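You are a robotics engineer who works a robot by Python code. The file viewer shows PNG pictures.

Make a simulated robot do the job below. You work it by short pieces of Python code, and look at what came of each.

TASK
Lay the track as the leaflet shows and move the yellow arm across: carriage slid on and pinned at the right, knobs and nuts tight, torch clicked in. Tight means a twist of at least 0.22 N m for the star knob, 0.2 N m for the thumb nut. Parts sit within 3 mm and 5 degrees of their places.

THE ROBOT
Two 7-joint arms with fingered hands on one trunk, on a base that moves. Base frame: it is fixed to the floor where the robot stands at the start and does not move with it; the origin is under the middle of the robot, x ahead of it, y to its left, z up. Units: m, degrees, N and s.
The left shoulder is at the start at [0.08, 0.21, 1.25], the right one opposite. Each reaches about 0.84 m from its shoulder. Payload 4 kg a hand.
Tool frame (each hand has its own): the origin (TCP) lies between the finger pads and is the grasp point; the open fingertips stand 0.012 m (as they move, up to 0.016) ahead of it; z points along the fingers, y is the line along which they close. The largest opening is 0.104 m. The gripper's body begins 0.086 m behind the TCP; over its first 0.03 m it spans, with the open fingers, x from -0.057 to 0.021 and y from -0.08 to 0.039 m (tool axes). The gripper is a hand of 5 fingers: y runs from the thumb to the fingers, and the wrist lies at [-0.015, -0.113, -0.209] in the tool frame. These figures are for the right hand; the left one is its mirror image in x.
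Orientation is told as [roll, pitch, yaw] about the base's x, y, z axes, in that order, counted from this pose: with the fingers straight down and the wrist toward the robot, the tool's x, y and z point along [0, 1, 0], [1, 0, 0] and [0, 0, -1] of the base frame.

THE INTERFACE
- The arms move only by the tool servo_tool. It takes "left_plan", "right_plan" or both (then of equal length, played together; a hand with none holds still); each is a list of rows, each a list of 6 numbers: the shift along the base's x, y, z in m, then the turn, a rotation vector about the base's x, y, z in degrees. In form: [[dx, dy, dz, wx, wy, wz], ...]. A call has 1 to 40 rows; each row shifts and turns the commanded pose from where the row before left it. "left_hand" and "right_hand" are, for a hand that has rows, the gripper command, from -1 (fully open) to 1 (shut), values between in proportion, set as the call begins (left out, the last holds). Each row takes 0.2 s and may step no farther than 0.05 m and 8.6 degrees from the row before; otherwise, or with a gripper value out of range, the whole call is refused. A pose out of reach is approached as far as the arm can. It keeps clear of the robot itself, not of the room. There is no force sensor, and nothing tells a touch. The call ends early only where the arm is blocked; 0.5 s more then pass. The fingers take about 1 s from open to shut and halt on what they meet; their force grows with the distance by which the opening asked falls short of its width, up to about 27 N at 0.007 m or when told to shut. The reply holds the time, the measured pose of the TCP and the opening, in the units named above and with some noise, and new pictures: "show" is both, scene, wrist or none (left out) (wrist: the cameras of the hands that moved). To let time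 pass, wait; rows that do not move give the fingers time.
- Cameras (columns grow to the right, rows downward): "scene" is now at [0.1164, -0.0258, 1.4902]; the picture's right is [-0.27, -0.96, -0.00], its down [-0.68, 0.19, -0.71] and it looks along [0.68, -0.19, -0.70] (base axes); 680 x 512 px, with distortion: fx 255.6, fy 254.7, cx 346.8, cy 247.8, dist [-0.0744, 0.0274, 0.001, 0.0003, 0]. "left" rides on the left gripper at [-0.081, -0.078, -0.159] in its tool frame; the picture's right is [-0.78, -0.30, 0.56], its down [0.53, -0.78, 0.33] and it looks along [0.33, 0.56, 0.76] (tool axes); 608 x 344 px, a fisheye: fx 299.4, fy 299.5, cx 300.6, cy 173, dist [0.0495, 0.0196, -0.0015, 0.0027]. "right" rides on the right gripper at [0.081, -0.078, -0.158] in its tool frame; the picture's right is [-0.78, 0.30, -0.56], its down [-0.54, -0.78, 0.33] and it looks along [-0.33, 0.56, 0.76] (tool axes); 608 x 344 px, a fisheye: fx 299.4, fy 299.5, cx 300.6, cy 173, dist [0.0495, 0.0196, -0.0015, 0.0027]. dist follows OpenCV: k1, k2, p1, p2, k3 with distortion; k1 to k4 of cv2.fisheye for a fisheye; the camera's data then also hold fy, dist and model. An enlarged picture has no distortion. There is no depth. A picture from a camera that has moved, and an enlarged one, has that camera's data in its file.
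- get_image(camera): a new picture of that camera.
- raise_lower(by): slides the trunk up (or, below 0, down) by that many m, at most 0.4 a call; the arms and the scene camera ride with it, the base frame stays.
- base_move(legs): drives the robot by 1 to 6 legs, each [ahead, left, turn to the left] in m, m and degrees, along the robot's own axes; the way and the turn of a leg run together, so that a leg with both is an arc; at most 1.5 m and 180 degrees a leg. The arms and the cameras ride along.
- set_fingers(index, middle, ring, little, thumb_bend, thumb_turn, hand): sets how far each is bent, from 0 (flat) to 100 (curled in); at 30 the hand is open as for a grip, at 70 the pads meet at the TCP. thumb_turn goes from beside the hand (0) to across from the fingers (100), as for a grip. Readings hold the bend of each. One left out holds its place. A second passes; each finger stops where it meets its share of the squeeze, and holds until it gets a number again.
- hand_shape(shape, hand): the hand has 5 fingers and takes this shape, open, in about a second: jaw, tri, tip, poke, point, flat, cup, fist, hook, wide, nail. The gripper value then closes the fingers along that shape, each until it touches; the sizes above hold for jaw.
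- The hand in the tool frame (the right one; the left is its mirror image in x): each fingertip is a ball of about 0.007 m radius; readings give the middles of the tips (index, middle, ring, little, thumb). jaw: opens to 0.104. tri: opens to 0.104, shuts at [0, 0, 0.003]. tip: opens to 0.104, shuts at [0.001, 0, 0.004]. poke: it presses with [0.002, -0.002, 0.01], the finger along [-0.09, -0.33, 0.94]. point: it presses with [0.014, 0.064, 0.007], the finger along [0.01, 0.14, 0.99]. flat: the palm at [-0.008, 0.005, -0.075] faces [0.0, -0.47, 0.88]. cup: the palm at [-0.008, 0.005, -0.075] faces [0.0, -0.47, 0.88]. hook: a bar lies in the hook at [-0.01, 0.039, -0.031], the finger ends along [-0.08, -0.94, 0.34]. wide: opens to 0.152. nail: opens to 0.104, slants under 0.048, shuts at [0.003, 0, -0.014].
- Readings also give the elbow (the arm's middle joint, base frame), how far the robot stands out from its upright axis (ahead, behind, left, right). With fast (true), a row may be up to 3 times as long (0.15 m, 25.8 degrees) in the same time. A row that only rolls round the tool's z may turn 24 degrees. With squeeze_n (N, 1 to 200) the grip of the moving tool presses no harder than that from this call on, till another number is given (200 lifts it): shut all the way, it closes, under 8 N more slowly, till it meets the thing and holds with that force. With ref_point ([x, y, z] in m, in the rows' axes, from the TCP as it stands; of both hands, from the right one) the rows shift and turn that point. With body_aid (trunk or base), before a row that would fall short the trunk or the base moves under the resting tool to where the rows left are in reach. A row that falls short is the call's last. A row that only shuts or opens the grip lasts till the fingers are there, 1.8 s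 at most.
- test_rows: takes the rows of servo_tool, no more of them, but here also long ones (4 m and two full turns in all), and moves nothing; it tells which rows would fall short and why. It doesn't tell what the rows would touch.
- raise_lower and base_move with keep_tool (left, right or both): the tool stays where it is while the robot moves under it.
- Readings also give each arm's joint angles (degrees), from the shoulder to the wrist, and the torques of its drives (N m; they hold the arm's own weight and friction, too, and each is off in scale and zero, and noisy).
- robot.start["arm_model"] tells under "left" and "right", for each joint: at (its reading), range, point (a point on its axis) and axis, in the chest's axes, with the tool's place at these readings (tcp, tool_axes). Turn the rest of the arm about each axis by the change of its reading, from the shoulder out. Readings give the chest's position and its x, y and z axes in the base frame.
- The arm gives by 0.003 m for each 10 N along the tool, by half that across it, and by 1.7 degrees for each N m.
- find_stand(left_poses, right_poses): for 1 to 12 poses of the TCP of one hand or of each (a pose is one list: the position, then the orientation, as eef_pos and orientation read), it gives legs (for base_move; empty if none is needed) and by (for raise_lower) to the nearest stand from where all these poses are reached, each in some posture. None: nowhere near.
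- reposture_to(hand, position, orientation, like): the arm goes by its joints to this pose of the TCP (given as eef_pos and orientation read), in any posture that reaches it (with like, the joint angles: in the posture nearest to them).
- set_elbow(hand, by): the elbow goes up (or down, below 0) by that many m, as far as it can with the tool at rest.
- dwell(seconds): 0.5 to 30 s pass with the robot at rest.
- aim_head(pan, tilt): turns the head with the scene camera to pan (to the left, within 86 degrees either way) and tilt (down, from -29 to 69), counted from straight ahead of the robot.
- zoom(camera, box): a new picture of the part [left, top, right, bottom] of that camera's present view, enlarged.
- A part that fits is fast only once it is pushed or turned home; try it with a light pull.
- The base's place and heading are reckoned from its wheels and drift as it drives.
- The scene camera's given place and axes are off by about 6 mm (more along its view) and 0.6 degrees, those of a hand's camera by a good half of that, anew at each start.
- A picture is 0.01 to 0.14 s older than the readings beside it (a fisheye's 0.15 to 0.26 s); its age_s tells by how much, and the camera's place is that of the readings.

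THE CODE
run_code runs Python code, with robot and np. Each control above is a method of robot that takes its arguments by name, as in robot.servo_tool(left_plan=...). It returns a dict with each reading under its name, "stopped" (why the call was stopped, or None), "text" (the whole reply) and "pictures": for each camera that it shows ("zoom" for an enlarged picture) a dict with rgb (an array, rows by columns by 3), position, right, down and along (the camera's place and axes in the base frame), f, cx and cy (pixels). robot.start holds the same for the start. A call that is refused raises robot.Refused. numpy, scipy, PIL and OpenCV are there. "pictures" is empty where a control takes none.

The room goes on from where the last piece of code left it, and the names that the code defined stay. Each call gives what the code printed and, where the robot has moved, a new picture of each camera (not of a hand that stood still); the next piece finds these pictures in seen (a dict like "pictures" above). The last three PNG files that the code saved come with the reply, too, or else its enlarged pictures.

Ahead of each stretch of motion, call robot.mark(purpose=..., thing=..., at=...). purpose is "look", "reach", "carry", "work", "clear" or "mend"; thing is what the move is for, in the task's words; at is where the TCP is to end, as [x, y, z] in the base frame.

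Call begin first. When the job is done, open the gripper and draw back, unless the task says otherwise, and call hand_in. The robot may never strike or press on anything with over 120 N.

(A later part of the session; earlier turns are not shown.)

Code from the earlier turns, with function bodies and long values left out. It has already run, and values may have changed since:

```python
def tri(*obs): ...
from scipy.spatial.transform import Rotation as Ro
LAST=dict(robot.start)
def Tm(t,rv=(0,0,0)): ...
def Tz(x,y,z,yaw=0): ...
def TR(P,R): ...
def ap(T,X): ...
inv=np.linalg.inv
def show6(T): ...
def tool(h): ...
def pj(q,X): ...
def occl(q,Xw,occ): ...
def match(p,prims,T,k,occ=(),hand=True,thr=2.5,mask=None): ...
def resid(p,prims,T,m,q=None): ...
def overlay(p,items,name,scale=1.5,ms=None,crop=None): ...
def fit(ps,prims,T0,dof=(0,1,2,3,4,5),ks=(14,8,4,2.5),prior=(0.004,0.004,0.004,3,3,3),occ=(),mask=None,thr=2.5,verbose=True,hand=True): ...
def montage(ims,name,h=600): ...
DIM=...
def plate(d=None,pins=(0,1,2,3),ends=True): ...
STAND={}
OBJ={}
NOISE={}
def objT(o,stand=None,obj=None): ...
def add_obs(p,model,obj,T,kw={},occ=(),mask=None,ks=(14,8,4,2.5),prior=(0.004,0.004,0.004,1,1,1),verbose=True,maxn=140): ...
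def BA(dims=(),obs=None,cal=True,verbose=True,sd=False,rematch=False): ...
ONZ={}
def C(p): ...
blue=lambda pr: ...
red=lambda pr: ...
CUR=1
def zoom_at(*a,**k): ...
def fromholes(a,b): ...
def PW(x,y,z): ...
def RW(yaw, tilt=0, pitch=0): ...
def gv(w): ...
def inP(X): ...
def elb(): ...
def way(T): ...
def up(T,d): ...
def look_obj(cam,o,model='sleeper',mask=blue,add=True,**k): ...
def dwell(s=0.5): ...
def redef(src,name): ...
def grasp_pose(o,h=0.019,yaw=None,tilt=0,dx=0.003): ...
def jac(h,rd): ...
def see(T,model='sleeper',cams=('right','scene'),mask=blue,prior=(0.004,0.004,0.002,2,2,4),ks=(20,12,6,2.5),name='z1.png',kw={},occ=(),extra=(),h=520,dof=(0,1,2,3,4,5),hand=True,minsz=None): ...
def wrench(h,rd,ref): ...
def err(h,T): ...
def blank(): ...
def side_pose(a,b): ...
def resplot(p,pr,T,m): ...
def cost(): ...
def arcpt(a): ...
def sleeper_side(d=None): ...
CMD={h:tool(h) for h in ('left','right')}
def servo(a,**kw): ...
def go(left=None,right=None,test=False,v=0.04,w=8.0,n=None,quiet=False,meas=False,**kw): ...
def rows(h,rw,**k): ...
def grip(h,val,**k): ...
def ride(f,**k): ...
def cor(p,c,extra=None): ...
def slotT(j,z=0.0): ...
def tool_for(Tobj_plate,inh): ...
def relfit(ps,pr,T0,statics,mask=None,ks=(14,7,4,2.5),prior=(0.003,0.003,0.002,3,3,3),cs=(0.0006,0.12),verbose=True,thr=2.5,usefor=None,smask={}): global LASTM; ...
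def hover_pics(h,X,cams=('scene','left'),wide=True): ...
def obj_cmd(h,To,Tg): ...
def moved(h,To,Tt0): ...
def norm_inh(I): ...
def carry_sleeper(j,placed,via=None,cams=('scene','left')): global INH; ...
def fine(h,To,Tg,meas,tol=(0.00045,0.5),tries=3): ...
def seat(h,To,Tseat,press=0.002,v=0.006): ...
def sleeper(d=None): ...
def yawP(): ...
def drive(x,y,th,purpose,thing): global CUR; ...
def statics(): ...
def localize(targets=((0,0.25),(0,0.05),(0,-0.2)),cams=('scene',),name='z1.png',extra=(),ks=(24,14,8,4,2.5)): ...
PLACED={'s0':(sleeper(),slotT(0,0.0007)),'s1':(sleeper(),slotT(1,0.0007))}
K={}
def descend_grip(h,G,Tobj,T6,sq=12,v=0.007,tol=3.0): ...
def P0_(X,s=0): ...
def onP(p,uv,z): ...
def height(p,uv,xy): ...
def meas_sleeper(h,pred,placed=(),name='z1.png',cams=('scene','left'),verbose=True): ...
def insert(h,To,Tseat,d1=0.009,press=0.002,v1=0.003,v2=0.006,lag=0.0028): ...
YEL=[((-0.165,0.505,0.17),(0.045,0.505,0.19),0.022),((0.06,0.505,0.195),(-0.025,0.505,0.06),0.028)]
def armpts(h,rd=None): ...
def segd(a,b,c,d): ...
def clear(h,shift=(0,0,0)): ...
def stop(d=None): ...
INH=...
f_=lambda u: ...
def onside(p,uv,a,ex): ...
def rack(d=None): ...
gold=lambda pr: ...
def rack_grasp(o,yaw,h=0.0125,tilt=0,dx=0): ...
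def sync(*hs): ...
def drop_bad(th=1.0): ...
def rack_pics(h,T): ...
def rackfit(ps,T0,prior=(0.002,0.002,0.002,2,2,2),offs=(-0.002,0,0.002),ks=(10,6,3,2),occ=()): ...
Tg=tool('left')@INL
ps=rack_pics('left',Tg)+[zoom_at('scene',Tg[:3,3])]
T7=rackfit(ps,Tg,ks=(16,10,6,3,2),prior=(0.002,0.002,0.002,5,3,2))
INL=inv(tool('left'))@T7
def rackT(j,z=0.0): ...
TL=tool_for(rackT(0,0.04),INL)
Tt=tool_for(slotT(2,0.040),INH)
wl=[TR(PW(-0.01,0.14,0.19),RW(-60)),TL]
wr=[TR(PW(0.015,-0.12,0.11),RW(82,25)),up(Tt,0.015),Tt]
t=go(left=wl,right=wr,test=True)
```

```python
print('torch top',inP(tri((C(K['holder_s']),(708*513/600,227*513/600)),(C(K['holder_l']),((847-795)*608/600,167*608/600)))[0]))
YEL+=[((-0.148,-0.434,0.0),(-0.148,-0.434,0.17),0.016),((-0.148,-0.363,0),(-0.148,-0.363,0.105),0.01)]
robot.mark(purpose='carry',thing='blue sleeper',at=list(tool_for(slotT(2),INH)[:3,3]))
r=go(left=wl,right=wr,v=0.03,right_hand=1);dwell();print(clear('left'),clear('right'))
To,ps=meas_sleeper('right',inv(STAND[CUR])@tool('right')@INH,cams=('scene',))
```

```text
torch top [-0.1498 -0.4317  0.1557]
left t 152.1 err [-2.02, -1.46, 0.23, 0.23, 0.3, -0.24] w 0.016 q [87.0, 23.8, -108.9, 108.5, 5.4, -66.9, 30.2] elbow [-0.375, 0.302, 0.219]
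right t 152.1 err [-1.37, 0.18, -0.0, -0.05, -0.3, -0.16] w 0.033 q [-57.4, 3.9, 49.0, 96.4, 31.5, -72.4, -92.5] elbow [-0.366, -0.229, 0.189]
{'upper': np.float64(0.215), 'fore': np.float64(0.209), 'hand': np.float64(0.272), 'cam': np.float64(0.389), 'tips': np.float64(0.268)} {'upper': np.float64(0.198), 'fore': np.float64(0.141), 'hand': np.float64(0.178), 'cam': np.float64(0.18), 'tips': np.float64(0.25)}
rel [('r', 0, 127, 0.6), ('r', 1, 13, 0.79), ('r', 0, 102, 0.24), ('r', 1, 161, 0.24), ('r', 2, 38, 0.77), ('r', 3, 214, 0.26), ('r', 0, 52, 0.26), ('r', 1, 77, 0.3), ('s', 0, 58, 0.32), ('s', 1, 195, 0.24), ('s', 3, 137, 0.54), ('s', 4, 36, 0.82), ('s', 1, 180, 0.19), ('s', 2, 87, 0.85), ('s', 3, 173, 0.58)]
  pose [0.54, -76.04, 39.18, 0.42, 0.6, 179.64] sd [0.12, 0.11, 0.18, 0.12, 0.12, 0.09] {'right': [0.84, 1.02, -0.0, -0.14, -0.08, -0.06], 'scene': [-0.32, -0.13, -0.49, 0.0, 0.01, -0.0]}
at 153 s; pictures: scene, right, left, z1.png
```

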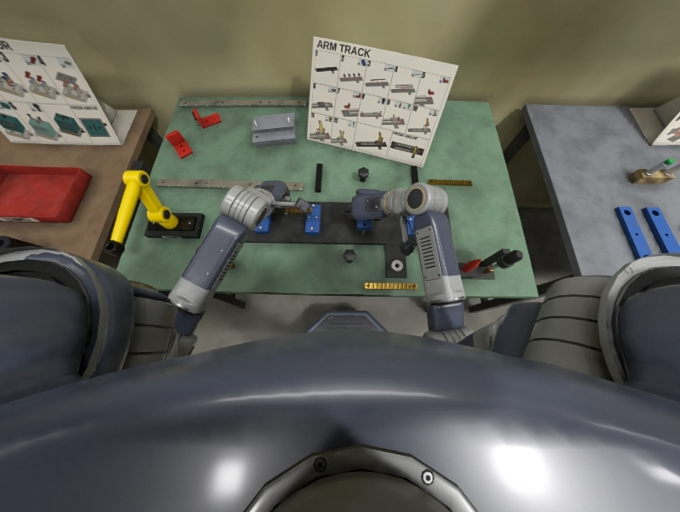

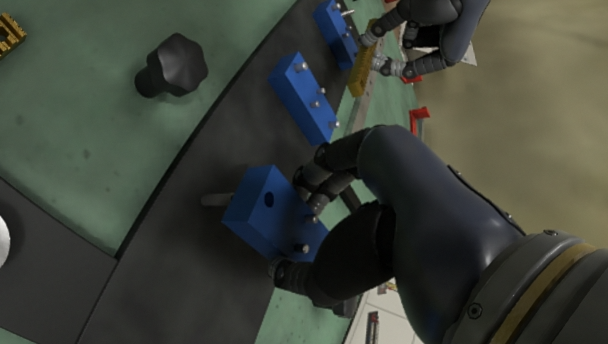

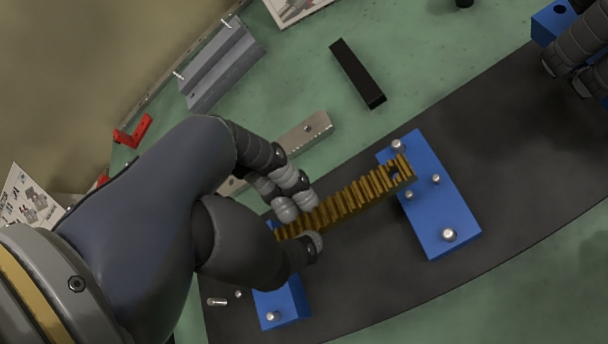

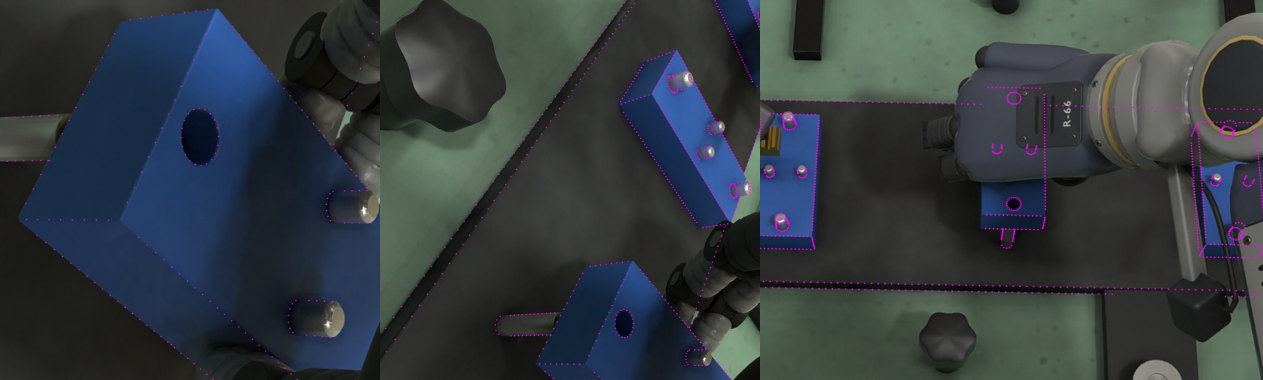

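```python
def as_occ(m): return [('occ',p[1],p[2]) for p in m if p[0] in('box','occ','boxtop')]+[('line',(0,0,-1),(0.001,0,-1),1)]
def meas_sleeper(h,pred,placed=(),name='z1.png',cams=('scene','left'),verbose=True):
    Tw=STAND[CUR]@pred
    ps=hover_pics(h,ap(Tw,[[0.046,0,0],[0,0,0.02]]),cams=cams)
    ps.append(zoom_at('scene',PW(0,min(pred[1,3]+0.2,0.3),0)))
    st=[(plate(),np.eye(4))]+[(as_occ(m),T) for m,T in PLACED.values()]
    To=relfit(ps,sleeper(),pred,st,mask=blue,verbose=verbose)
    its=[(sleeper(),STAND[CUR]@To)]+[(a,STAND[CUR]@b) for a,b in st]
    if name: montage([overlay(p,its,None) for p in ps[:1]+ps[3:3+len(cams)]],name,380)
    return To,ps
To,ps=meas_sleeper('right',To,cams=('scene',))
To=fine('right',To,slotT(2,0.0358),lambda p:meas_sleeper('right',p,cams=('scene',))[0],tries=2)
ok,pred=insert('right',To,slotT(2,0.0007))
To2,ps=meas_sleeper('right',pred,cams=('scene',))
```

```text
rel [('r', 0, 121, 0.49), ('r', 1, 13, 0.65), ('r', 0, 103, 0.2), ('r', 1, 160, 0.12), ('r', 0, 52, 0.17), ('r', 1, 76, 0.24), ('s', 0, 61, 0.17), ('s', 1, 189, 0.16), ('s', 1, 201, 0.15)]
  pose [0.56, -76.05, 38.85, 0.37, 0.68, 179.63] sd [0.13, 0.12, 0.22, 0.13, 0.13, 0.09] {'right': [0.22, 1.12, 0.34, -0.12, 0.0, -0.12], 'scene': [0.02, 0.1, 0.0, 0.01, 0.0, -0.01]}
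rel [('r', 0, 123, 0.46), ('r', 1, 14, 0.42), ('r', 0, 99, 0.24), ('r', 1, 161, 0.15), ('r', 0, 53, 0.15), ('r', 1, 72, 0.32), ('s', 0, 62, 0.14), ('s', 1, 192, 0.17), ('s', 1, 200, 0.15)]
  pose [-0.08, -73.96, 35.57, -0.19, -0.06, -179.78] sd [0.14, 0.12, 0.26, 0.13, 0.13, 0.09] {'right': [-0.84, -0.28, -0.51, 0.05, -0.08, -0.09], 'scene': [0.03, 0.03, 0.05, 0.01, -0.0, -0.01]}
  off [0.08, -1.04, -0.23, -0.19, -0.06, 0.22]
rel [('r', 0, 122, 0.45), ('r', 1, 16, 0.29), ('r', 0, 95, 0.22), ('r', 1, 161, 0.12), ('r', 0, 51, 0.15), ('r', 1, 72, 0.3), ('s', 0, 69, 0.27), ('s', 1, 188, 0.14), ('s', 1, 200, 0.13)]
  pose [-0.62, -75.03, 36.36, -0.22, 0.04, -179.78] sd [0.14, 0.12, 0.25, 0.13, 0.14, 0.09] {'right': [0.36, 0.15, 0.08, 0.01, 0.01, -0.16], 'scene': [0.01, 0.18, -0.07, 0.01, -0.0, 0.02]}
  off [0.62, 0.03, 0.56, -0.22, 0.04, 0.22]
entry: short by 0.4 mm [0.27, -74.17, 27.76, 0.18, -0.45, 179.92] [1.4 1.6 1. ]
seat [-0.11, -74.51, 1.76, 0.18, -0.35, 179.82] [-0.6  0.8  4.2]
rel [('r', 0, 121, 0.36), ('r', 1, 6, 0.37), ('r', 0, 91, 0.3), ('r', 1, 115, 0.12), ('r', 0, 48, 0.24), ('r', 1, 37, 0.17), ('s', 0, 56, 0.17), ('s', 1, 175, 0.11), ('s', 1, 204, 0.15)]
  pose [0.12, -75.36, 1.41, -0.08, 0.15, 179.9] sd [0.14, 0.15, 0.22, 0.13, 0.13, 0.09] {'right': [-0.26, 0.59, 0.25, -0.05, -0.1, -0.12], 'scene': [-0.03, -0.05, -0.05, 0.0, -0.01, -0.0]}
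at 158 s; pictures: scene, right, z1.png
```

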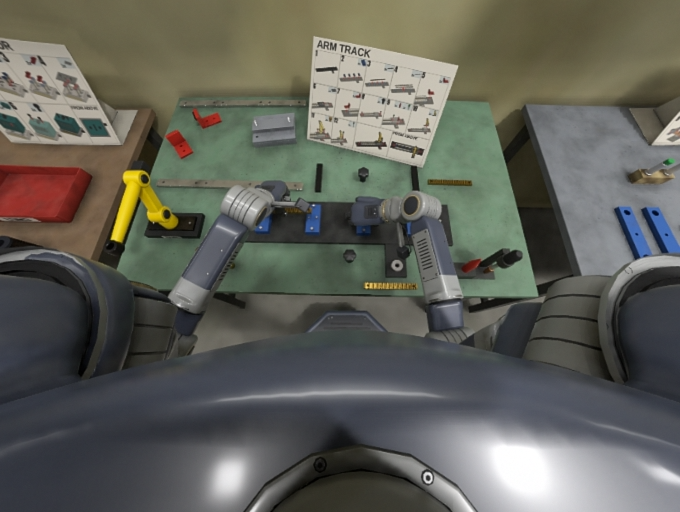

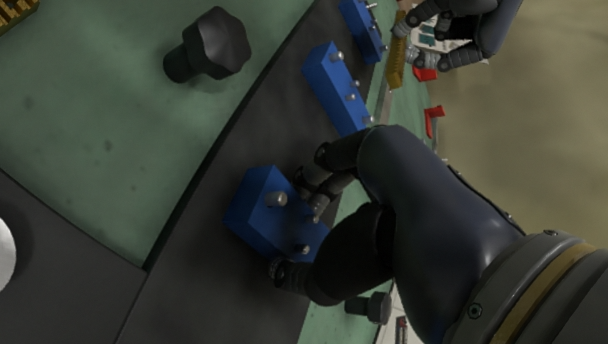

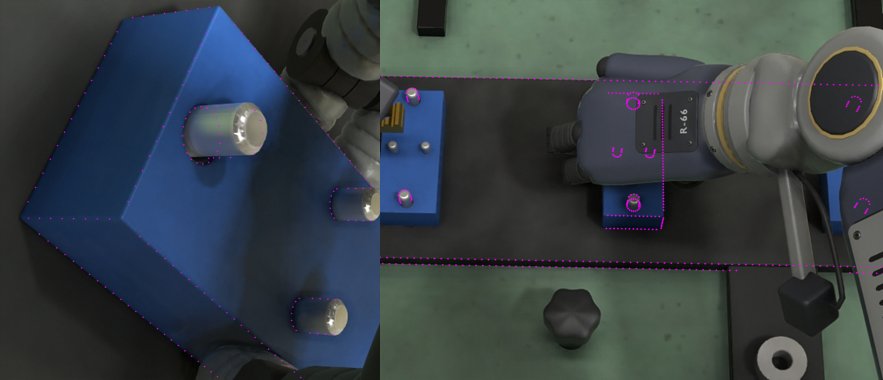

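```python
r=go(right=up(CMD['right'],-0.0015),quiet=True)
PLACED['s2']=(sleeper(),slotT(2,0.0007))
c0=CMD['right'].copy()
robot.mark(purpose='clear',thing='blue sleeper',at=list(up(c0,0.05)[:3,3]))
grip('right',gv(0.056))
GR=rack_grasp('R1',0);GR[:3,3]+=STAND[CUR][:3,:3]@[-0.005,0,0]
robot.mark(purpose='reach',thing='rack',at=list(GR[:3,3]))
wy=[up(c0,0.045),TR(PW(-0.08,-0.11,0.095),RW(50,12)),TR(PW(-0.19,-0.15,0.085),RW(5)),up(GR,0.06)]
t=go(right=wy,test=True)
if 'every row' in t['text']:
    r=go(right=wy,v=0.03,right_hand=gv(0.04),squeeze_n=10);dwell();print(clear('right'))
blank()
```

```text
grip 0.0588 [45.0, 48.0, 96.0, 98.0, 47.0, 100.0] [[7.5, 39.6, 4.3], [-9.4, 34.7, 3.3], [-25.4, -7.2, -56.5], [-36.4, -7.3, -64.5], [-0.4, -36.0, 3.3]]
14 rows: every row is in reach
right 
right t 163.2 err [-0.57, -0.08, 2.25, -0.08, -0.2, 0.1] w 0.0412 q [-39.8, -42.4, -8.8, 126.9, -36.5, -61.3, 56.4] elbow [-0.52, -0.386, 0.279]
{'upper': np.float64(0.301), 'fore': np.float64(0.244), 'hand': np.float64(0.154), 'cam': np.float64(0.301), 'tips': np.float64(0.147)}
at 164 s; pictures: scene, right, z0.png
```

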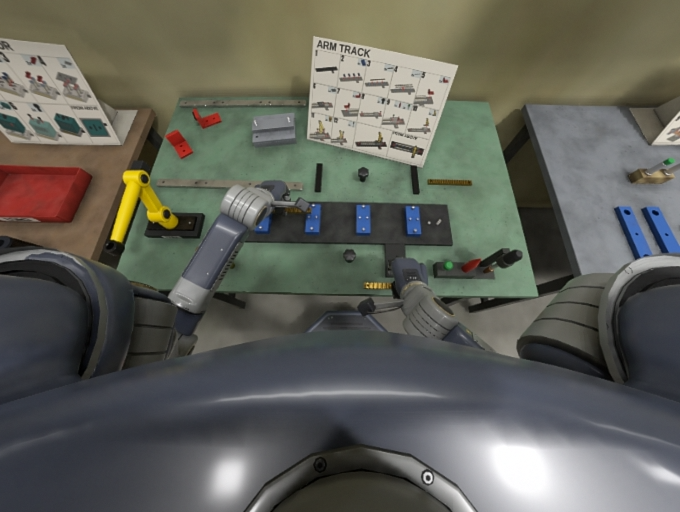

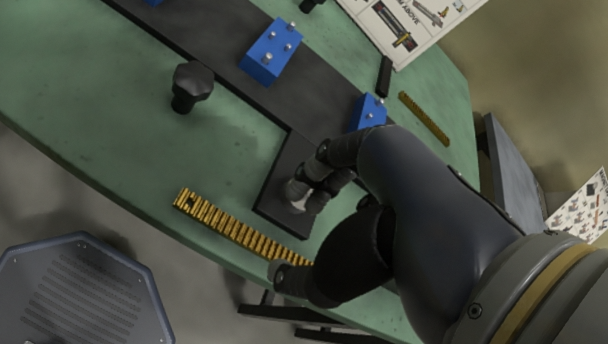

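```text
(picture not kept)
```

```python
def occ_all(skip=None): return [(STAND[CUR]@T,m) for k,(m,T) in PLACED.items() if k!=skip]
for j in range(4):
    OBJ['Q%d'%j]=slotT(j,0.0007);ONZ['Q%d'%j]=0.0007
Tr_=tool('left')@INL
for cam,js in (('scene',(0,1,2,3)),('left',(0,1)),('right',(2,3))):
    for j in js:
        T=STAND[CUR]@OBJ['Q%d'%j];p=zoom_at(cam,ap(T,[[-.05,0,0],[.05,0,0.02]]))
        add_obs(p,'sleeper2','Q%d'%j,T,mask=blue,occ=[(STAND[CUR],plate()),(Tr_,rack())],ks=(8,4,2.5),prior=(.002,.002,.002,.3,.3,.5),verbose=False)
        add_obs(p,'plate','plate',STAND[CUR],occ=occ_all()+[(Tr_,rack())],ks=(6,3),prior=(.002,.002,.002,.1,.1,.2),verbose=False)
p=zoom_at('left',PW(-0.03,0.05,0),minsz=2.2);add_obs(p,'plate','plate',STAND[CUR],occ=occ_all()+[(Tr_,rack())],ks=(6,3),verbose=False)
_=BA()
for j in range(4): PLACED['s%d'%j]=(sleeper(),OBJ['Q%d'%j]);print(show6(OBJ['Q%d'%j]))
def rack_goal(j,z=0.0):
    a=ap(OBJ['Q%d'%j],[0,DIM['ky'],0]);b=ap(OBJ['Q%d'%(j+1)],[0,-DIM['ky'],0]);c=(a+b)/2
    return Tz(c[0],c[1],0.0007+DIM['sh']+0.0003+z,np.degrees(np.arctan2(a[1]-b[1],a[0]-b[0])))
print(show6(rack_goal(0)))
def meas_rack(h,pred,j,name='z1.png',multi=True):
    Tw=STAND[CUR]@pred;s=1 if h=='right' else -1
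    ps=rack_pics(h,Tw)+[zoom_at(h,PW(0,(1.5-j-(h=='left'))*0.15,0.02),minsz=1.5),zoom_at(h,PW(-0.04,(1.5-j-(h=='right'))*0.15,0.02),minsz=1.2),zoom_at('scene',Tw[:3,3])]
    if multi: pred=inv(STAND[CUR])@rackfit(ps[:2],Tw,ks=(14,8,4,2),prior=(0.002,0.002,0.002,3,2,2))
    st=statics()
    To=relfit(ps,rack(),pred,st,mask=gold,ks=(5,3,2),smask={i:(blue if k[0]=='s' else gold) for i,k in enumerate(['p']+list(PLACED)) if i},prior=(0.002,0.002,0.002,2,2,2))
    if name: montage([overlay(p,[(rack(),STAND[CUR]@To)]+[(a,STAND[CUR]@b) for a,b in st],None) for p in (ps[0],ps[3],ps[4])],name,480)
    print('  off',show6(inv(rack_goal(j))@To))
    return To,ps
robot.mark(purpose='carry',thing='rack',at=list(tool_for(rack_goal(0),INL)[:3,3]))
pred=inv(STAND[CUR])@tool('left')@INL;To,ps=meas_rack('left',pred,0,name=None)
Tt0=tool('left');go(left=obj_cmd('left',To,rack_goal(0,0.012)),v=0.01);dwell()
To,ps=meas_rack('left',moved('left',To,Tt0),0)
```

```text
BA median px 0.21 worst (3.1, 101)
  scene [-2.76 -2.83 -3.52 -0.68  0.03 -0.56] sd [0.33 0.33 0.57 0.02 0.03 0.03]
  left [ 1.24  0.29  5.01 -0.25 -0.1  -0.18] sd [0.34 0.3  0.49 0.02 0.02 0.03]
  right [ 2.1  -2.17 -5.11  0.31 -0.11 -0.05] sd [0.39 0.15 0.44 0.02 0.02 0.03]
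  noise max [0.53 0.23 0.26 0.08 0.07 0.09]
[0.22, 224.88, 0.71, -0.0, -0.0, -179.95]
[-0.02, 74.62, 0.7, -0.01, 0.01, 179.91]
[0.32, -75.42, 0.75, 0.02, 0.07, 179.92]
[-0.33, -224.63, 0.7, 0.02, 0.02, 179.9]
[0.12, 149.75, 22.48, 0.0, 0.0, 89.89]
rack score 121.9 moved [-1.0, -0.58, -0.26, 0.87, -0.13, 0.3]
rel [('l', 0, 76, 0.1), ('l', 1, 27, 0.31), ('l', 3, 56, 0.75), ('l', 0, 62, 0.18), ('l', 1, 5, 0.22), ('l', 0, 52, 0.1), ('l', 1, 45, 0.38), ('l', 3, 173, 0.3), ('l', 0, 11, 0.17), ('l', 2, 19, 1.41), ('s', 0, 65, 0.18), ('s', 1, 190, 0.2), ('s', 2, 92, 0.23), ('s', 3, 169, 0.34)]
  pose [-0.11, 148.01, 61.56, 1.19, -0.32, 89.98] sd [0.07, 0.1, 0.17, 0.25, 0.17, 0.1] {'left': [-0.05, -0.85, 0.38, -0.06, -0.03, -0.01], 'scene': [-0.09, 0.04, 0.14, -0.02, 0.02, -0.08]}
  off [-1.74, 0.22, 39.08, 1.19, -0.32, 0.09]
left t 164.8 err [-1.06, -0.74, 0.95, 0.28, 0.29, -0.15] w 0.0152 q [91.4, 25.3, -115.5, 104.7, 3.8, -59.4, 33.0] elbow [-0.386, 0.315, 0.219]
rack score 126.4 moved [0.11, 0.73, -0.09, 0.01, 0.0, -0.08]
rel [('l', 0, 70, 0.09), ('l', 1, 13, 0.17), ('l', 3, 49, 1.06), ('l', 0, 65, 0.13), ('l', 0, 54, 0.06), ('l', 1, 41, 0.46), ('l', 3, 169, 0.48), ('l', 0, 6, 0.04), ('l', 2, 34, 0.46), ('s', 0, 30, 0.11), ('s', 1, 189, 0.22), ('s', 2, 19, 0.42), ('s', 3, 168, 0.34)]
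  pose [0.14, 150.67, 35.24, -0.01, 0.01, 90.03] sd [0.06, 0.08, 0.18, 0.26, 0.17, 0.1] {'left': [-0.27, 0.3, -0.06, -0.06, -0.03, -0.12], 'scene': [-0.09, -0.17, 0.14, -0.02, 0.01, -0.06]}
  off [0.92, -0.02, 12.75, -0.01, 0.01, 0.13]
at 165 s; pictures: scene, left, z1.png
```

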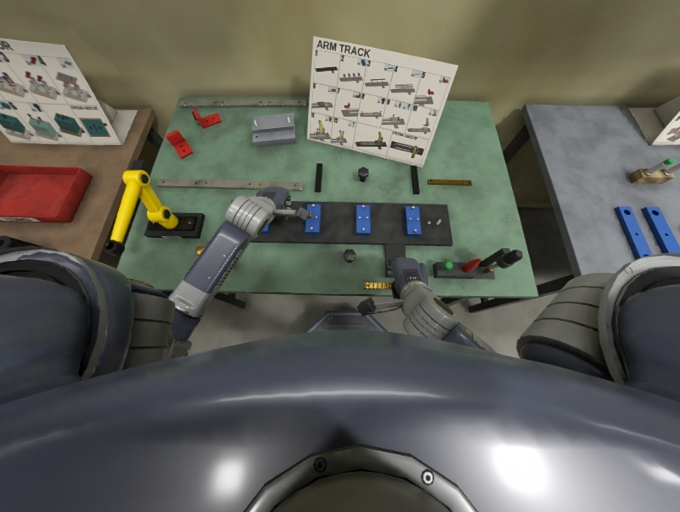

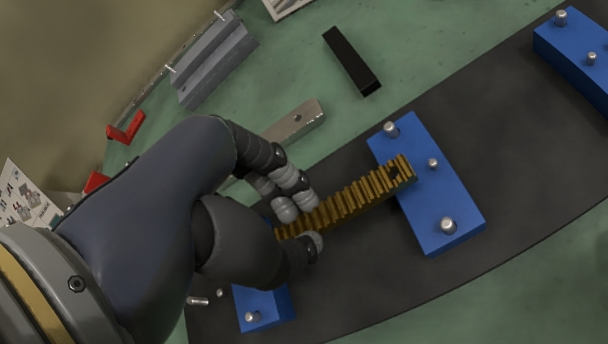

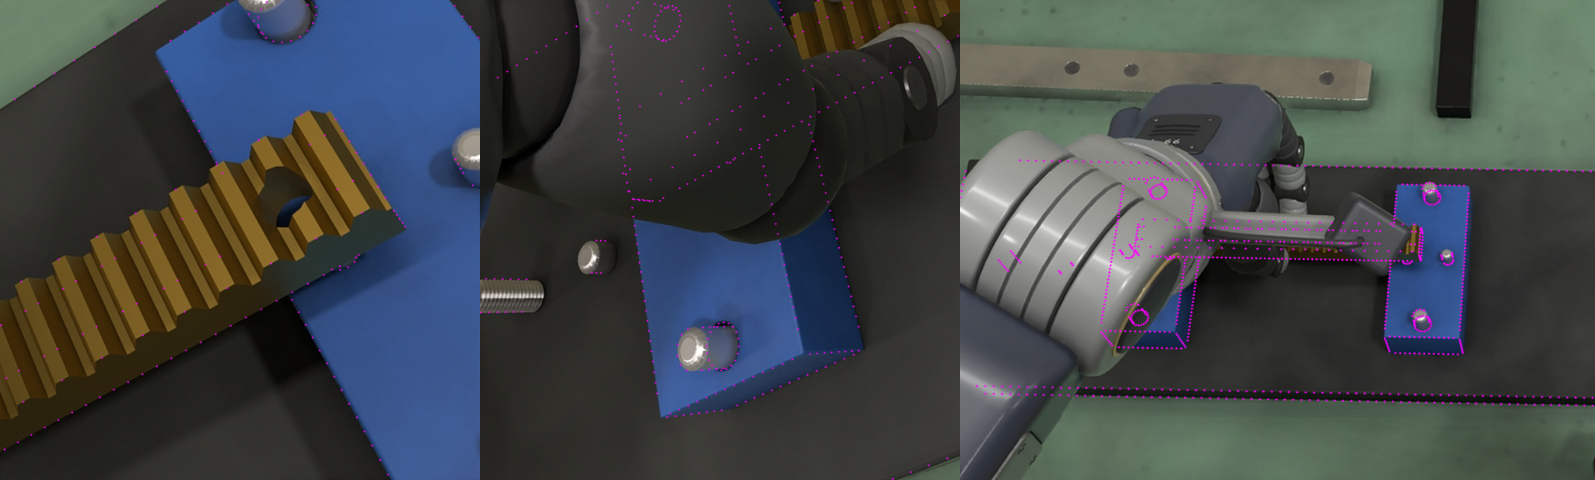

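```python
drop_bad()
Tt0=tool('left');Tg=rack_goal(0,0.0098)@Tz(0.0003,0,0);go(left=obj_cmd('left',To,Tg),v=0.003,quiet=True);dwell()
To,ps=meas_rack('left',moved('left',To,Tt0),0,name=None,multi=False)
e=show6(inv(rack_goal(0))@To)
if np.hypot(e[0],e[1])<0.7 and abs(e[5])<0.4:
    ok,pred=insert('left',To,rack_goal(0),d1=0.007,v1=0.002,v2=0.002,press=0.0015,lag=0.0022);dwell()
    To2,ps=meas_rack('left',pred,0)
else: blank()
```

```text
drop [(99, 'Q0', 'left', 163.7), (101, 'plate', 'left', 163.7)]
rel [('l', 0, 53, 0.14), ('l', 1, 8, 0.07), ('l', 3, 12, 1.18), ('l', 0, 39, 0.35), ('l', 0, 48, 0.19), ('l', 1, 34, 0.31), ('l', 3, 63, 0.55), ('l', 0, 4, 0.17), ('l', 2, 28, 0.24), ('s', 0, 29, 0.19), ('s', 1, 187, 0.2), ('s', 2, 6, 0.94), ('s', 3, 160, 0.3)]
  pose [-0.4, 149.35, 32.31, 0.17, -0.61, 90.34] sd [0.08, 0.1, 0.24, 0.27, 0.24, 0.14] {'left': [-0.51, -0.08, -0.71, -0.05, -0.11, -0.1], 'scene': [-0.03, -0.15, 0.01, -0.02, 0.0, -0.04]}
  off [-0.4, 0.51, 9.83, 0.17, -0.61, 0.44]
at 167 s; pictures: scene, left, z0.png
```

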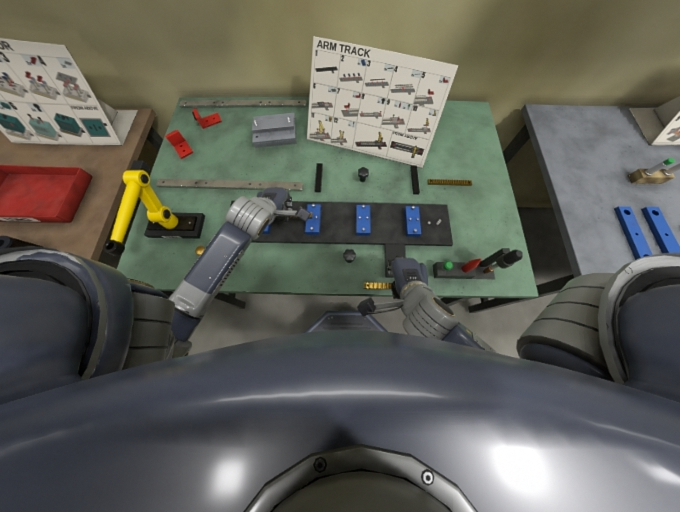

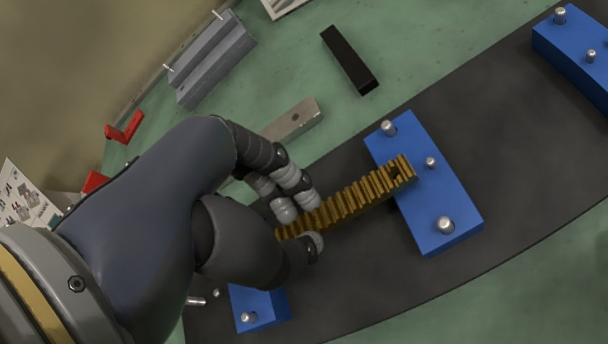

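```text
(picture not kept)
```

```python
lib3=open('lib3.py').read().replace("m=match(p,m_,TS@T,k if i==0 else min(k,8),","m=match(p,m_,TS@T,min(k,kobj) if i==0 else (k if p['cam']!='scene' else min(k,7)),").replace("smask={})","smask={},kobj=99)")
open('lib3.py','w').write(lib3);exec(lib3)
def meas_rack(h,pred,j,name='z1.png',multi=True):
    Tw=STAND[CUR]@pred
    NOISE.pop((LAST['t'],h),None)
    ps=rack_pics(h,Tw)+[zoom_at(h,PW(0,(1.5-j-(h=='left'))*0.15,0.02),minsz=1.5),zoom_at(h,PW(-0.04,(1.5-j-(h=='right'))*0.15,0.02),minsz=1.2),zoom_at('scene',Tw[:3,3])]
    pred=inv(STAND[CUR])@rackfit(ps[:2],Tw,ks=(14,8,4,2),prior=(0.002,0.002,0.002,3,2,2))
    st=statics()
    To=relfit(ps,rack(),pred,st,mask=gold,ks=(16,10,5,3,2),kobj=4,smask={i:(blue if k[0]=='s' else gold) for i,k in enumerate(['p']+list(PLACED)) if i},prior=(0.002,0.002,0.002,2,2,2))
    if name: montage([overlay(p,[(rack(),STAND[CUR]@To)]+[(a,STAND[CUR]@b) for a,b in st],None) for p in (ps[0],ps[3],ps[4])],name,420)
    print('  off',show6(inv(rack_goal(j))@To))
    return To,ps
To,ps=meas_rack('left',To,0)
```

```text
rack score 126.5 moved [-1.15, -0.34, -1.25, 0.1, 0.23, -0.25]
rel [('l', 0, 71, 0.08), ('l', 1, 10, 0.17), ('l', 3, 41, 1.1), ('l', 0, 61, 0.15), ('l', 0, 60, 0.16), ('l', 1, 42, 0.24), ('l', 3, 162, 0.54), ('l', 0, 6, 0.21), ('l', 2, 28, 0.38), ('s', 0, 29, 0.12), ('s', 1, 191, 0.24), ('s', 2, 5, 0.86), ('s', 3, 161, 0.27)]
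  pose [-0.24, 149.39, 31.95, 0.18, -0.39, 90.18] sd [0.06, 0.08, 0.18, 0.26, 0.17, 0.1] {'left': [-1.07, 0.42, -0.43, -0.01, -0.11, -0.08], 'scene': [-0.03, -0.15, 0.01, -0.02, -0.0, -0.03]}
  off [-0.36, 0.35, 9.47, 0.18, -0.39, 0.29]
at 167 s; pictures: z1.png
```

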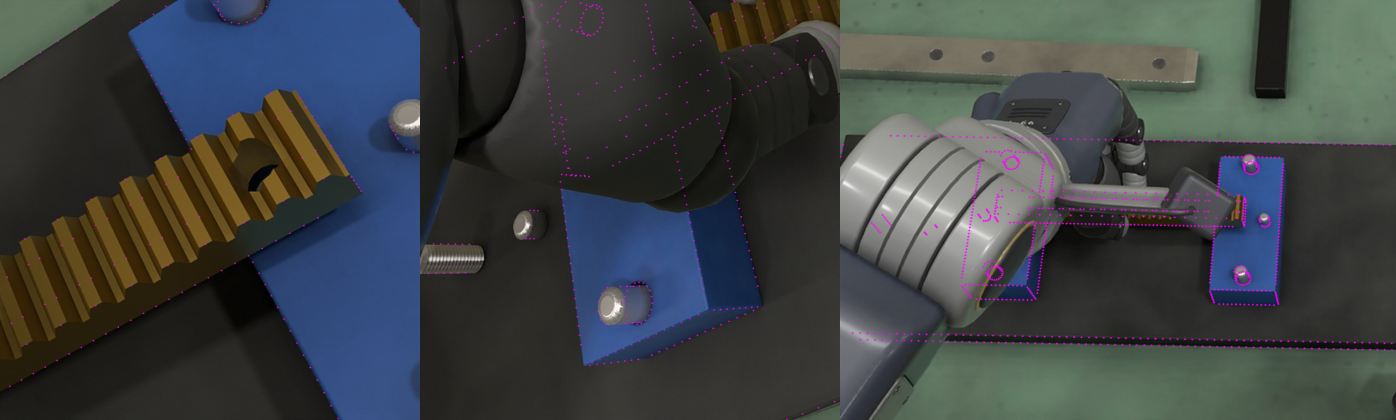

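```python
def blend(Ta,Tb,g):
    d=Ro.from_matrix(Tb[:3,:3]@Ta[:3,:3].T).as_rotvec();return TR(Ta[:3,3]+g*(Tb[:3,3]-Ta[:3,3]),Ro.from_rotvec(g*d).as_matrix()@Ta[:3,:3])
def insert(h,To,Tseat,d1=0.009,press=0.002,v1=0.003,v2=0.006,lag=0.0028,g=0.6,d0=0.001):
    Tt0=tool(h);ref=LAST
    Tg=blend(To,Tseat,g);Tg[2,3]=To[2,3]-d0;Ta=obj_cmd(h,To,Tg);Tb=up(Ta,-(d1-d0))
    r=go(**{h:[Ta,Tb]},v=v1,quiet=True)
    for i in range(2):
        pred=moved(h,To,Tt0);F=wrench(h,LAST,ref)[0]
        short=pred[2,3]-(To[2,3]-d1);print('entry: short by %.1f mm'%(short*1000),show6(pred),F.round(1))
        if short<=lag: break
        if i==0: dwell()
    if short>lag: return False,pred
    r=go(**{h:up(Tb,-(To[2,3]-d1-Tseat[2,3])-press)},v=v2,quiet=True);dwell();pred=moved(h,To,Tt0);print('seat',show6(pred),wrench(h,LAST,ref)[0].round(1))
    return True,pred
ok,pred=insert('left',To,rack_goal(0),d1=0.007,v1=0.002,v2=0.002,press=0.0015,lag=0.0022)
To2,ps=meas_rack('left',pred,0)
```

```text
entry: short by -1.3 mm [0.64, 152.11, 23.65, 0.18, -0.39, 90.18] [ 1. -2.  2.]
seat [-0.13, 152.65, 21.86, -0.12, -0.29, 90.18] [ 3.  -1.4  4.9]
rack score 123.3 moved [-1.3, -0.22, -0.45, 0.4, 0.39, -0.04]
rel [('l', 0, 71, 0.12), ('l', 1, 4, 0.02), ('l', 3, 30, 0.88), ('l', 0, 63, 0.13), ('l', 0, 58, 0.05), ('l', 1, 39, 0.53), ('l', 3, 150, 0.31), ('l', 0, 6, 0.22), ('l', 2, 14, 2.81), ('s', 0, 26, 0.28), ('s', 1, 171, 0.17), ('s', 3, 161, 0.28)]
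  pose [0.48, 150.36, 21.75, 0.25, 0.21, 90.16] sd [0.06, 0.1, 0.2, 0.25, 0.18, 0.11] {'left': [0.1, -0.75, -0.36, 0.05, 0.1, -0.08], 'scene': [0.02, -0.13, -0.03, -0.02, 0.01, -0.03]}
  off [0.61, -0.36, -0.73, 0.25, 0.21, 0.26]
at 170 s; pictures: scene, left, z1.png
```

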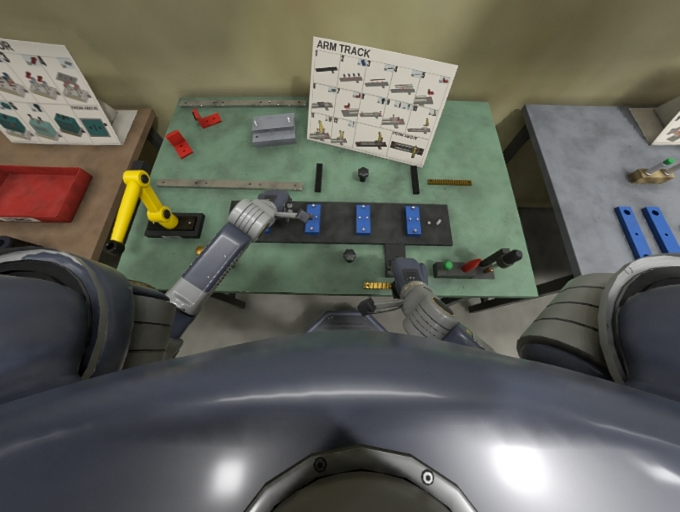

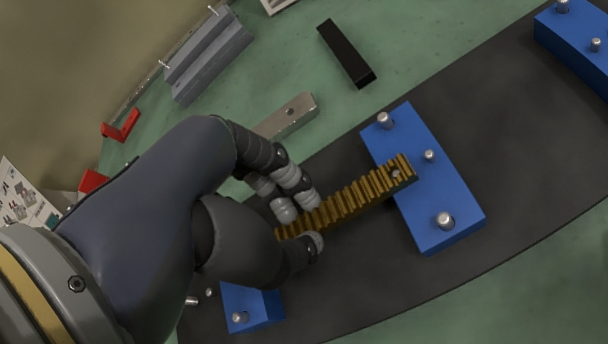

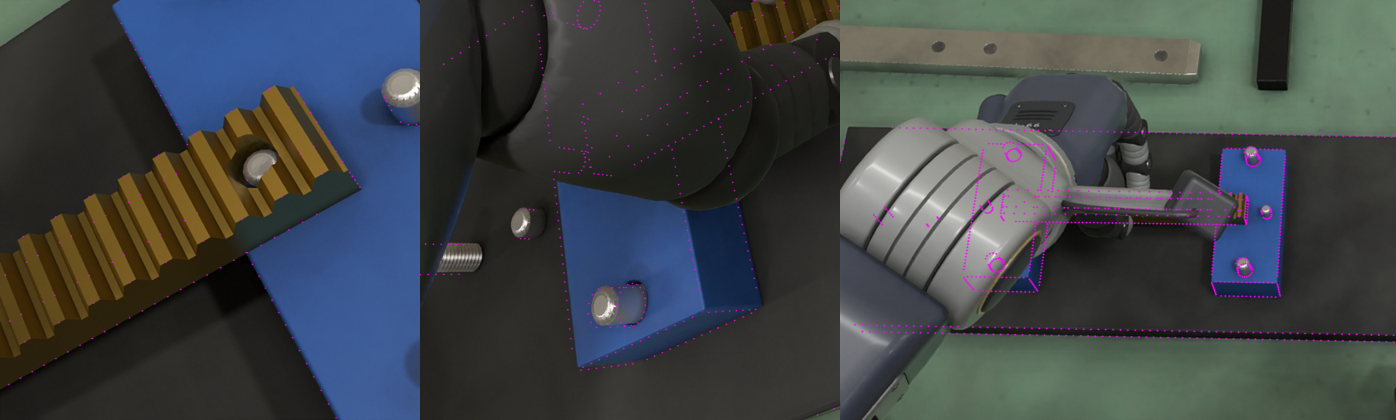

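```python
PLACED['r0']=(rack(),rack_goal(0,-0.0004))
c0=CMD['left'].copy()
robot.mark(purpose='clear',thing='rack',at=list(PW(0.09,0.31,0.11)))
grip('left',gv(0.034))
r=go(left=[up(c0,0.04),TR(PW(0.09,0.31,0.11),RW(0))],v=0.03);print(clear('left'))
robot.mark(purpose='reach',thing='rack',at=list(GR[:3,3]))
sync('right','left')
r=go(right=up(GR,0.02),v=0.02,right_hand=gv(0.027));dwell()
T0=STAND[CUR]@OBJ['R1'];ps=rack_pics('right',T0)+[zoom_at('scene',T0[:3,3])]
T6=rackfit(ps,T0,prior=(0.002,0.002,0.0005,.3,.3,1),ks=(14,8,4,2))
print(inP(ap(tool('right'),LAST['right_fingertips']))[[0,1,4]])
montage([overlay(q,[(rack(),T6)],None) for q in ps],'z1.png',400)
```

```text
grip 0.0345 [57.0, 57.0, 96.0, 98.0, 56.0, 100.0] [[-10.0, 23.4, 4.1], [8.6, 25.1, 3.9], [25.3, -7.1, -56.6], [37.4, -7.2, -63.5], [-0.8, -24.0, 2.9]]
left t 173.4 err [-1.69, 1.02, 0.56, -0.13, 0.18, -0.06] w 0.0346 q [72.9, 49.4, -84.0, 88.3, 41.1, -57.4, 13.5] elbow [-0.317, 0.401, 0.291]
{'upper': np.float64(0.138), 'fore': np.float64(0.114), 'hand': np.float64(0.109), 'cam': np.float64(0.231), 'tips': np.float64(0.11)}
right t 174.6 err [-0.25, -0.39, 0.15, 0.32, 0.0, -0.2] w 0.0265 q [-39.9, -41.4, -7.4, 118.6, -37.6, -54.9, 61.0] elbow [-0.521, -0.383, 0.277]
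rack score 192.0 moved [-1.53, -0.4, -0.04, -0.14, 0.09, -0.07]
[[-0.1801 -0.1436  0.0174]
 [-0.1801 -0.1605  0.0169]
 [-0.2214 -0.1518  0.0183]]
at 175 s; pictures: scene, right, left, z1.png
```

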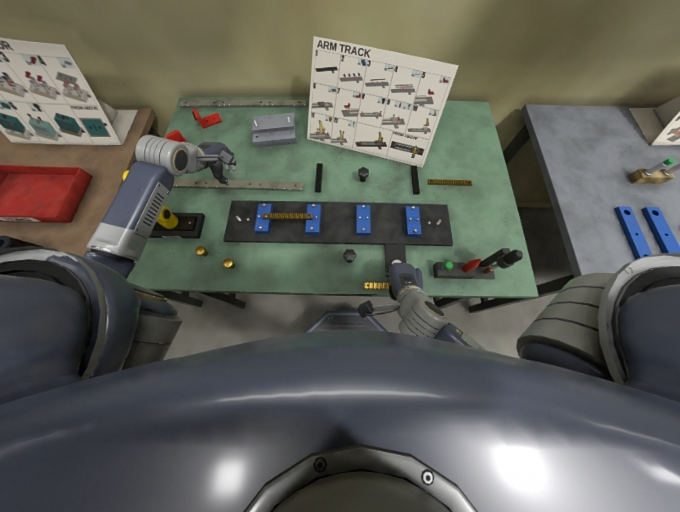

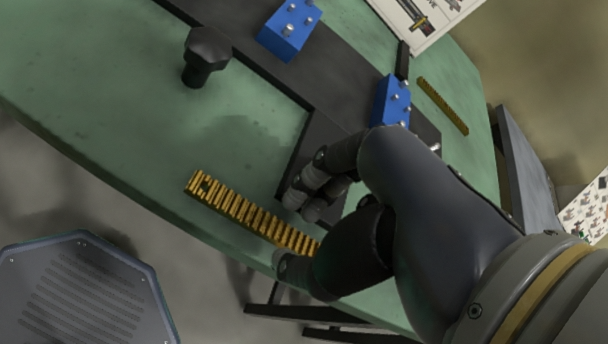

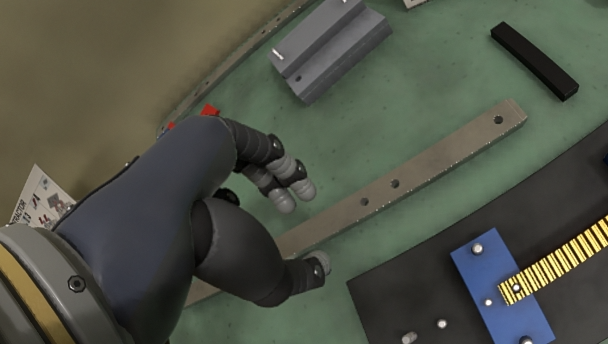

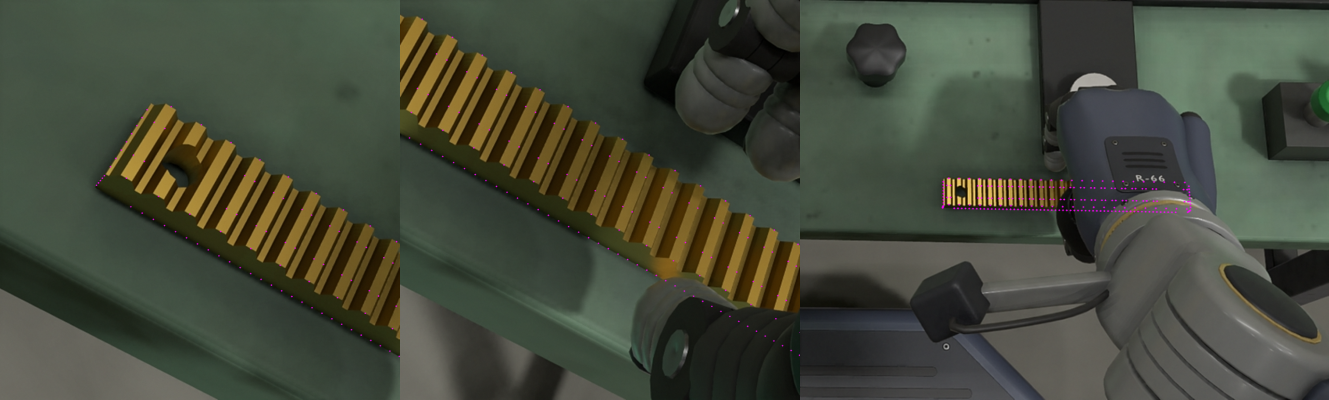

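```python
def pick_rack(h,G,T0,T6):
    Gc=T6@inv(T0)@G;Gc[2,3]=G[2,3]
    e0=tool(h)[:3,3]-CMD[h][:3,3];Gd=Gc.copy();Gd[:3,3]-=e0*0.7;Gd[2,3]-=0.002
    ref=LAST;r=go(**{h:Gd},v=0.006,quiet=True);e=err(h,Gc);print('down err',e.tolist(),wrench(h,r,ref)[0].round(1))
    if abs(e[:3]).max()>2.2: blank();return None
    grip(h,1,squeeze_n=12)
    rows(h,[[0,0,0.005],[0,0.0,0.007],[0,0,0.008],[0,0,0.008]]);dwell()
    Tg=tool(h)@Tm((0,0,0.012),(np.pi,0,0));ps=rack_pics(h,Tg)+[zoom_at('scene',Tg[:3,3])]
    best=None
    for dy in (-0.002,0.002):
        T7=rackfit(ps,Tg@Tz(0,dy,0),ks=(24,12,6,3,2),prior=(0.002,0.003,0.002,4,2,2))
        sc_=sum(np.exp(-0.5*(resid(p,rack(),T7,match(p,rack(),T7,2,mask=gold))/0.4)**2).sum() for p in ps)
        if best is None or sc_>best[0]: best=(sc_,T7)
    T7=best[1];I=inv(tool(h))@T7;print('in hand',show6(I),(ap(inv(I),LAST[h+'_fingertips'])*1000).round(1)[[0,1,4]].tolist())
    montage([overlay(q,[(rack(),T7)],None) for q in ps],'z1.png',400);return I
GR2=GR.copy();GR2[:3,3]+=STAND[CUR][:3,:3]@[0.0012,0,0]
INH=pick_rack('right',GR2,T0,T6)
```

```text
down err [0.3, 0.79, 0.95, 0.31, -0.56, -0.13] [-0.1 -0.1 11.8]
grip 0.0167 [66.0, 68.0, 96.0, 98.0, 64.0, 100.0] [[9.5, 12.0, 3.7], [-8.9, 13.1, 1.5], [-25.6, -7.1, -57.0], [-36.6, -8.1, -64.0], [0.1, -13.7, 1.5]]
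rack score 128.8 moved [-0.81, 2.32, -0.72, 3.83, -2.97, 0.77]
rack score 128.8 moved [-0.81, -1.68, -0.72, 3.83, -2.97, 0.77]
in hand [-0.81, -0.32, 12.72, -176.17, 2.97, -0.77] [[9.0, -12.5, 9.3], [-7.6, -12.6, 11.6], [1.2, 13.6, 9.1]]
at 179 s; pictures: scene, right, z1.png
```

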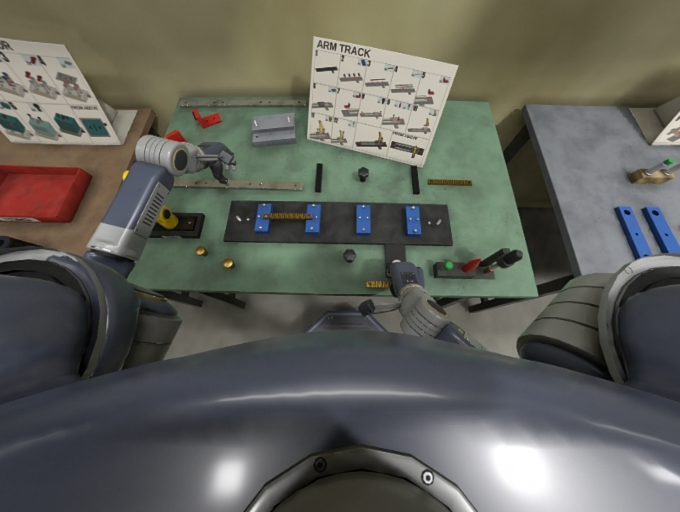

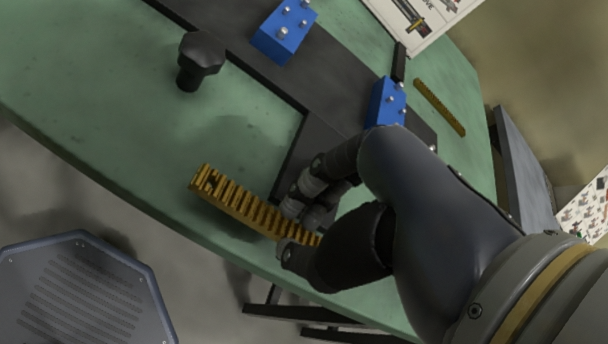

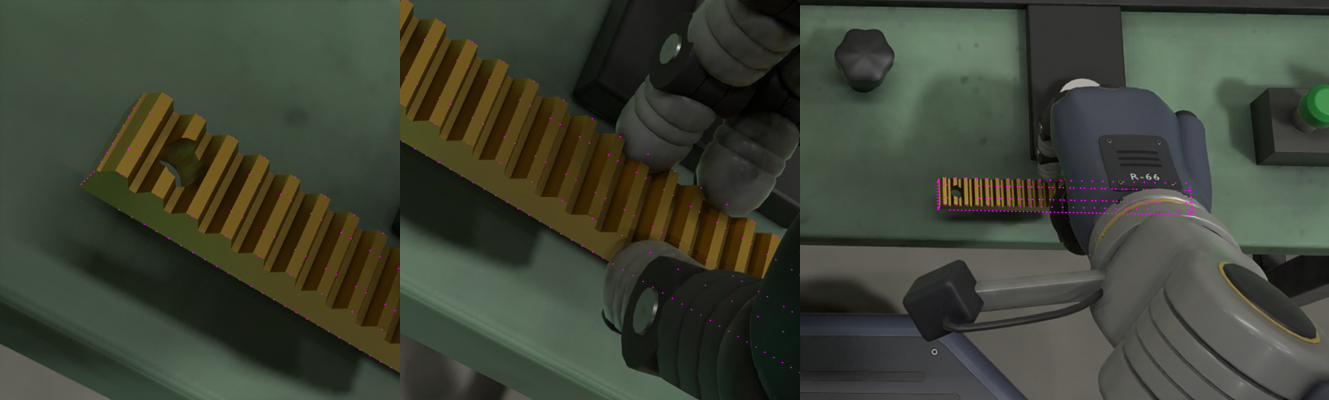

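```python
def carry_rack(h,I,j,via):
    Tt=tool_for(rack_goal(j,0.016),I);robot.mark(purpose='carry',thing='rack',at=list(tool_for(rack_goal(j),I)[:3,3]))
    wy=via+[up(Tt,0.015),Tt];t=go(**{h:wy},test=True)
    if 'every row' not in t['text']: return None
    go(**{h:wy},v=0.025);dwell();print(clear(h))
    return meas_rack(h,inv(STAND[CUR])@tool(h)@I,j)[0]
To=carry_rack('right',INH,1,[TR(PW(-0.17,-0.14,0.07),RW(0))])
```

```text
9 rows: every row is in reach
right 
right t 182.5 err [-1.25, -2.01, -0.56, 0.09, -0.05, -0.46] w 0.0114 q [-39.3, 10.9, -8.1, 87.8, -31.3, -73.3, 50.6] elbow [-0.327, -0.219, 0.186]
{'upper': np.float64(0.174), 'fore': np.float64(0.179), 'hand': np.float64(0.319), 'cam': np.float64(0.364), 'tips': np.float64(0.321)}
rack score 24.8 moved [-2.14, 0.36, -4.85, 0.5, -4.46, 1.12]
rel [('r', 0, 24, 0.3), ('r', 1, 11, 0.16), ('r', 3, 24, 1.35), ('r', 6, 9, 1.01), ('r', 0, 19, 0.25), ('r', 0, 17, 0.23), ('r', 1, 40, 0.24), ('r', 3, 104, 0.65), ('r', 6, 42, 0.68), ('r', 1, 7, 0.59), ('r', 5, 56, 0.2), ('s', 1, 156, 0.2), ('s', 3, 78, 0.25), ('s', 5, 78, 0.2), ('s', 6, 5, 1.27)]
  pose [-0.71, -3.21, 32.87, 0.65, -4.76, 90.92] sd [0.36, 0.63, 0.48, 1.65, 0.65, 0.37] {'right': [-0.91, -0.42, 0.33, 0.1, 0.03, 0.08], 'scene': [0.03, 0.01, 0.02, -0.03, 0.01, -0.03]}
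  off [-2.81, 0.87, 10.39, 0.65, -4.76, 0.75]
at 183 s; pictures: scene, right, z1.png
```

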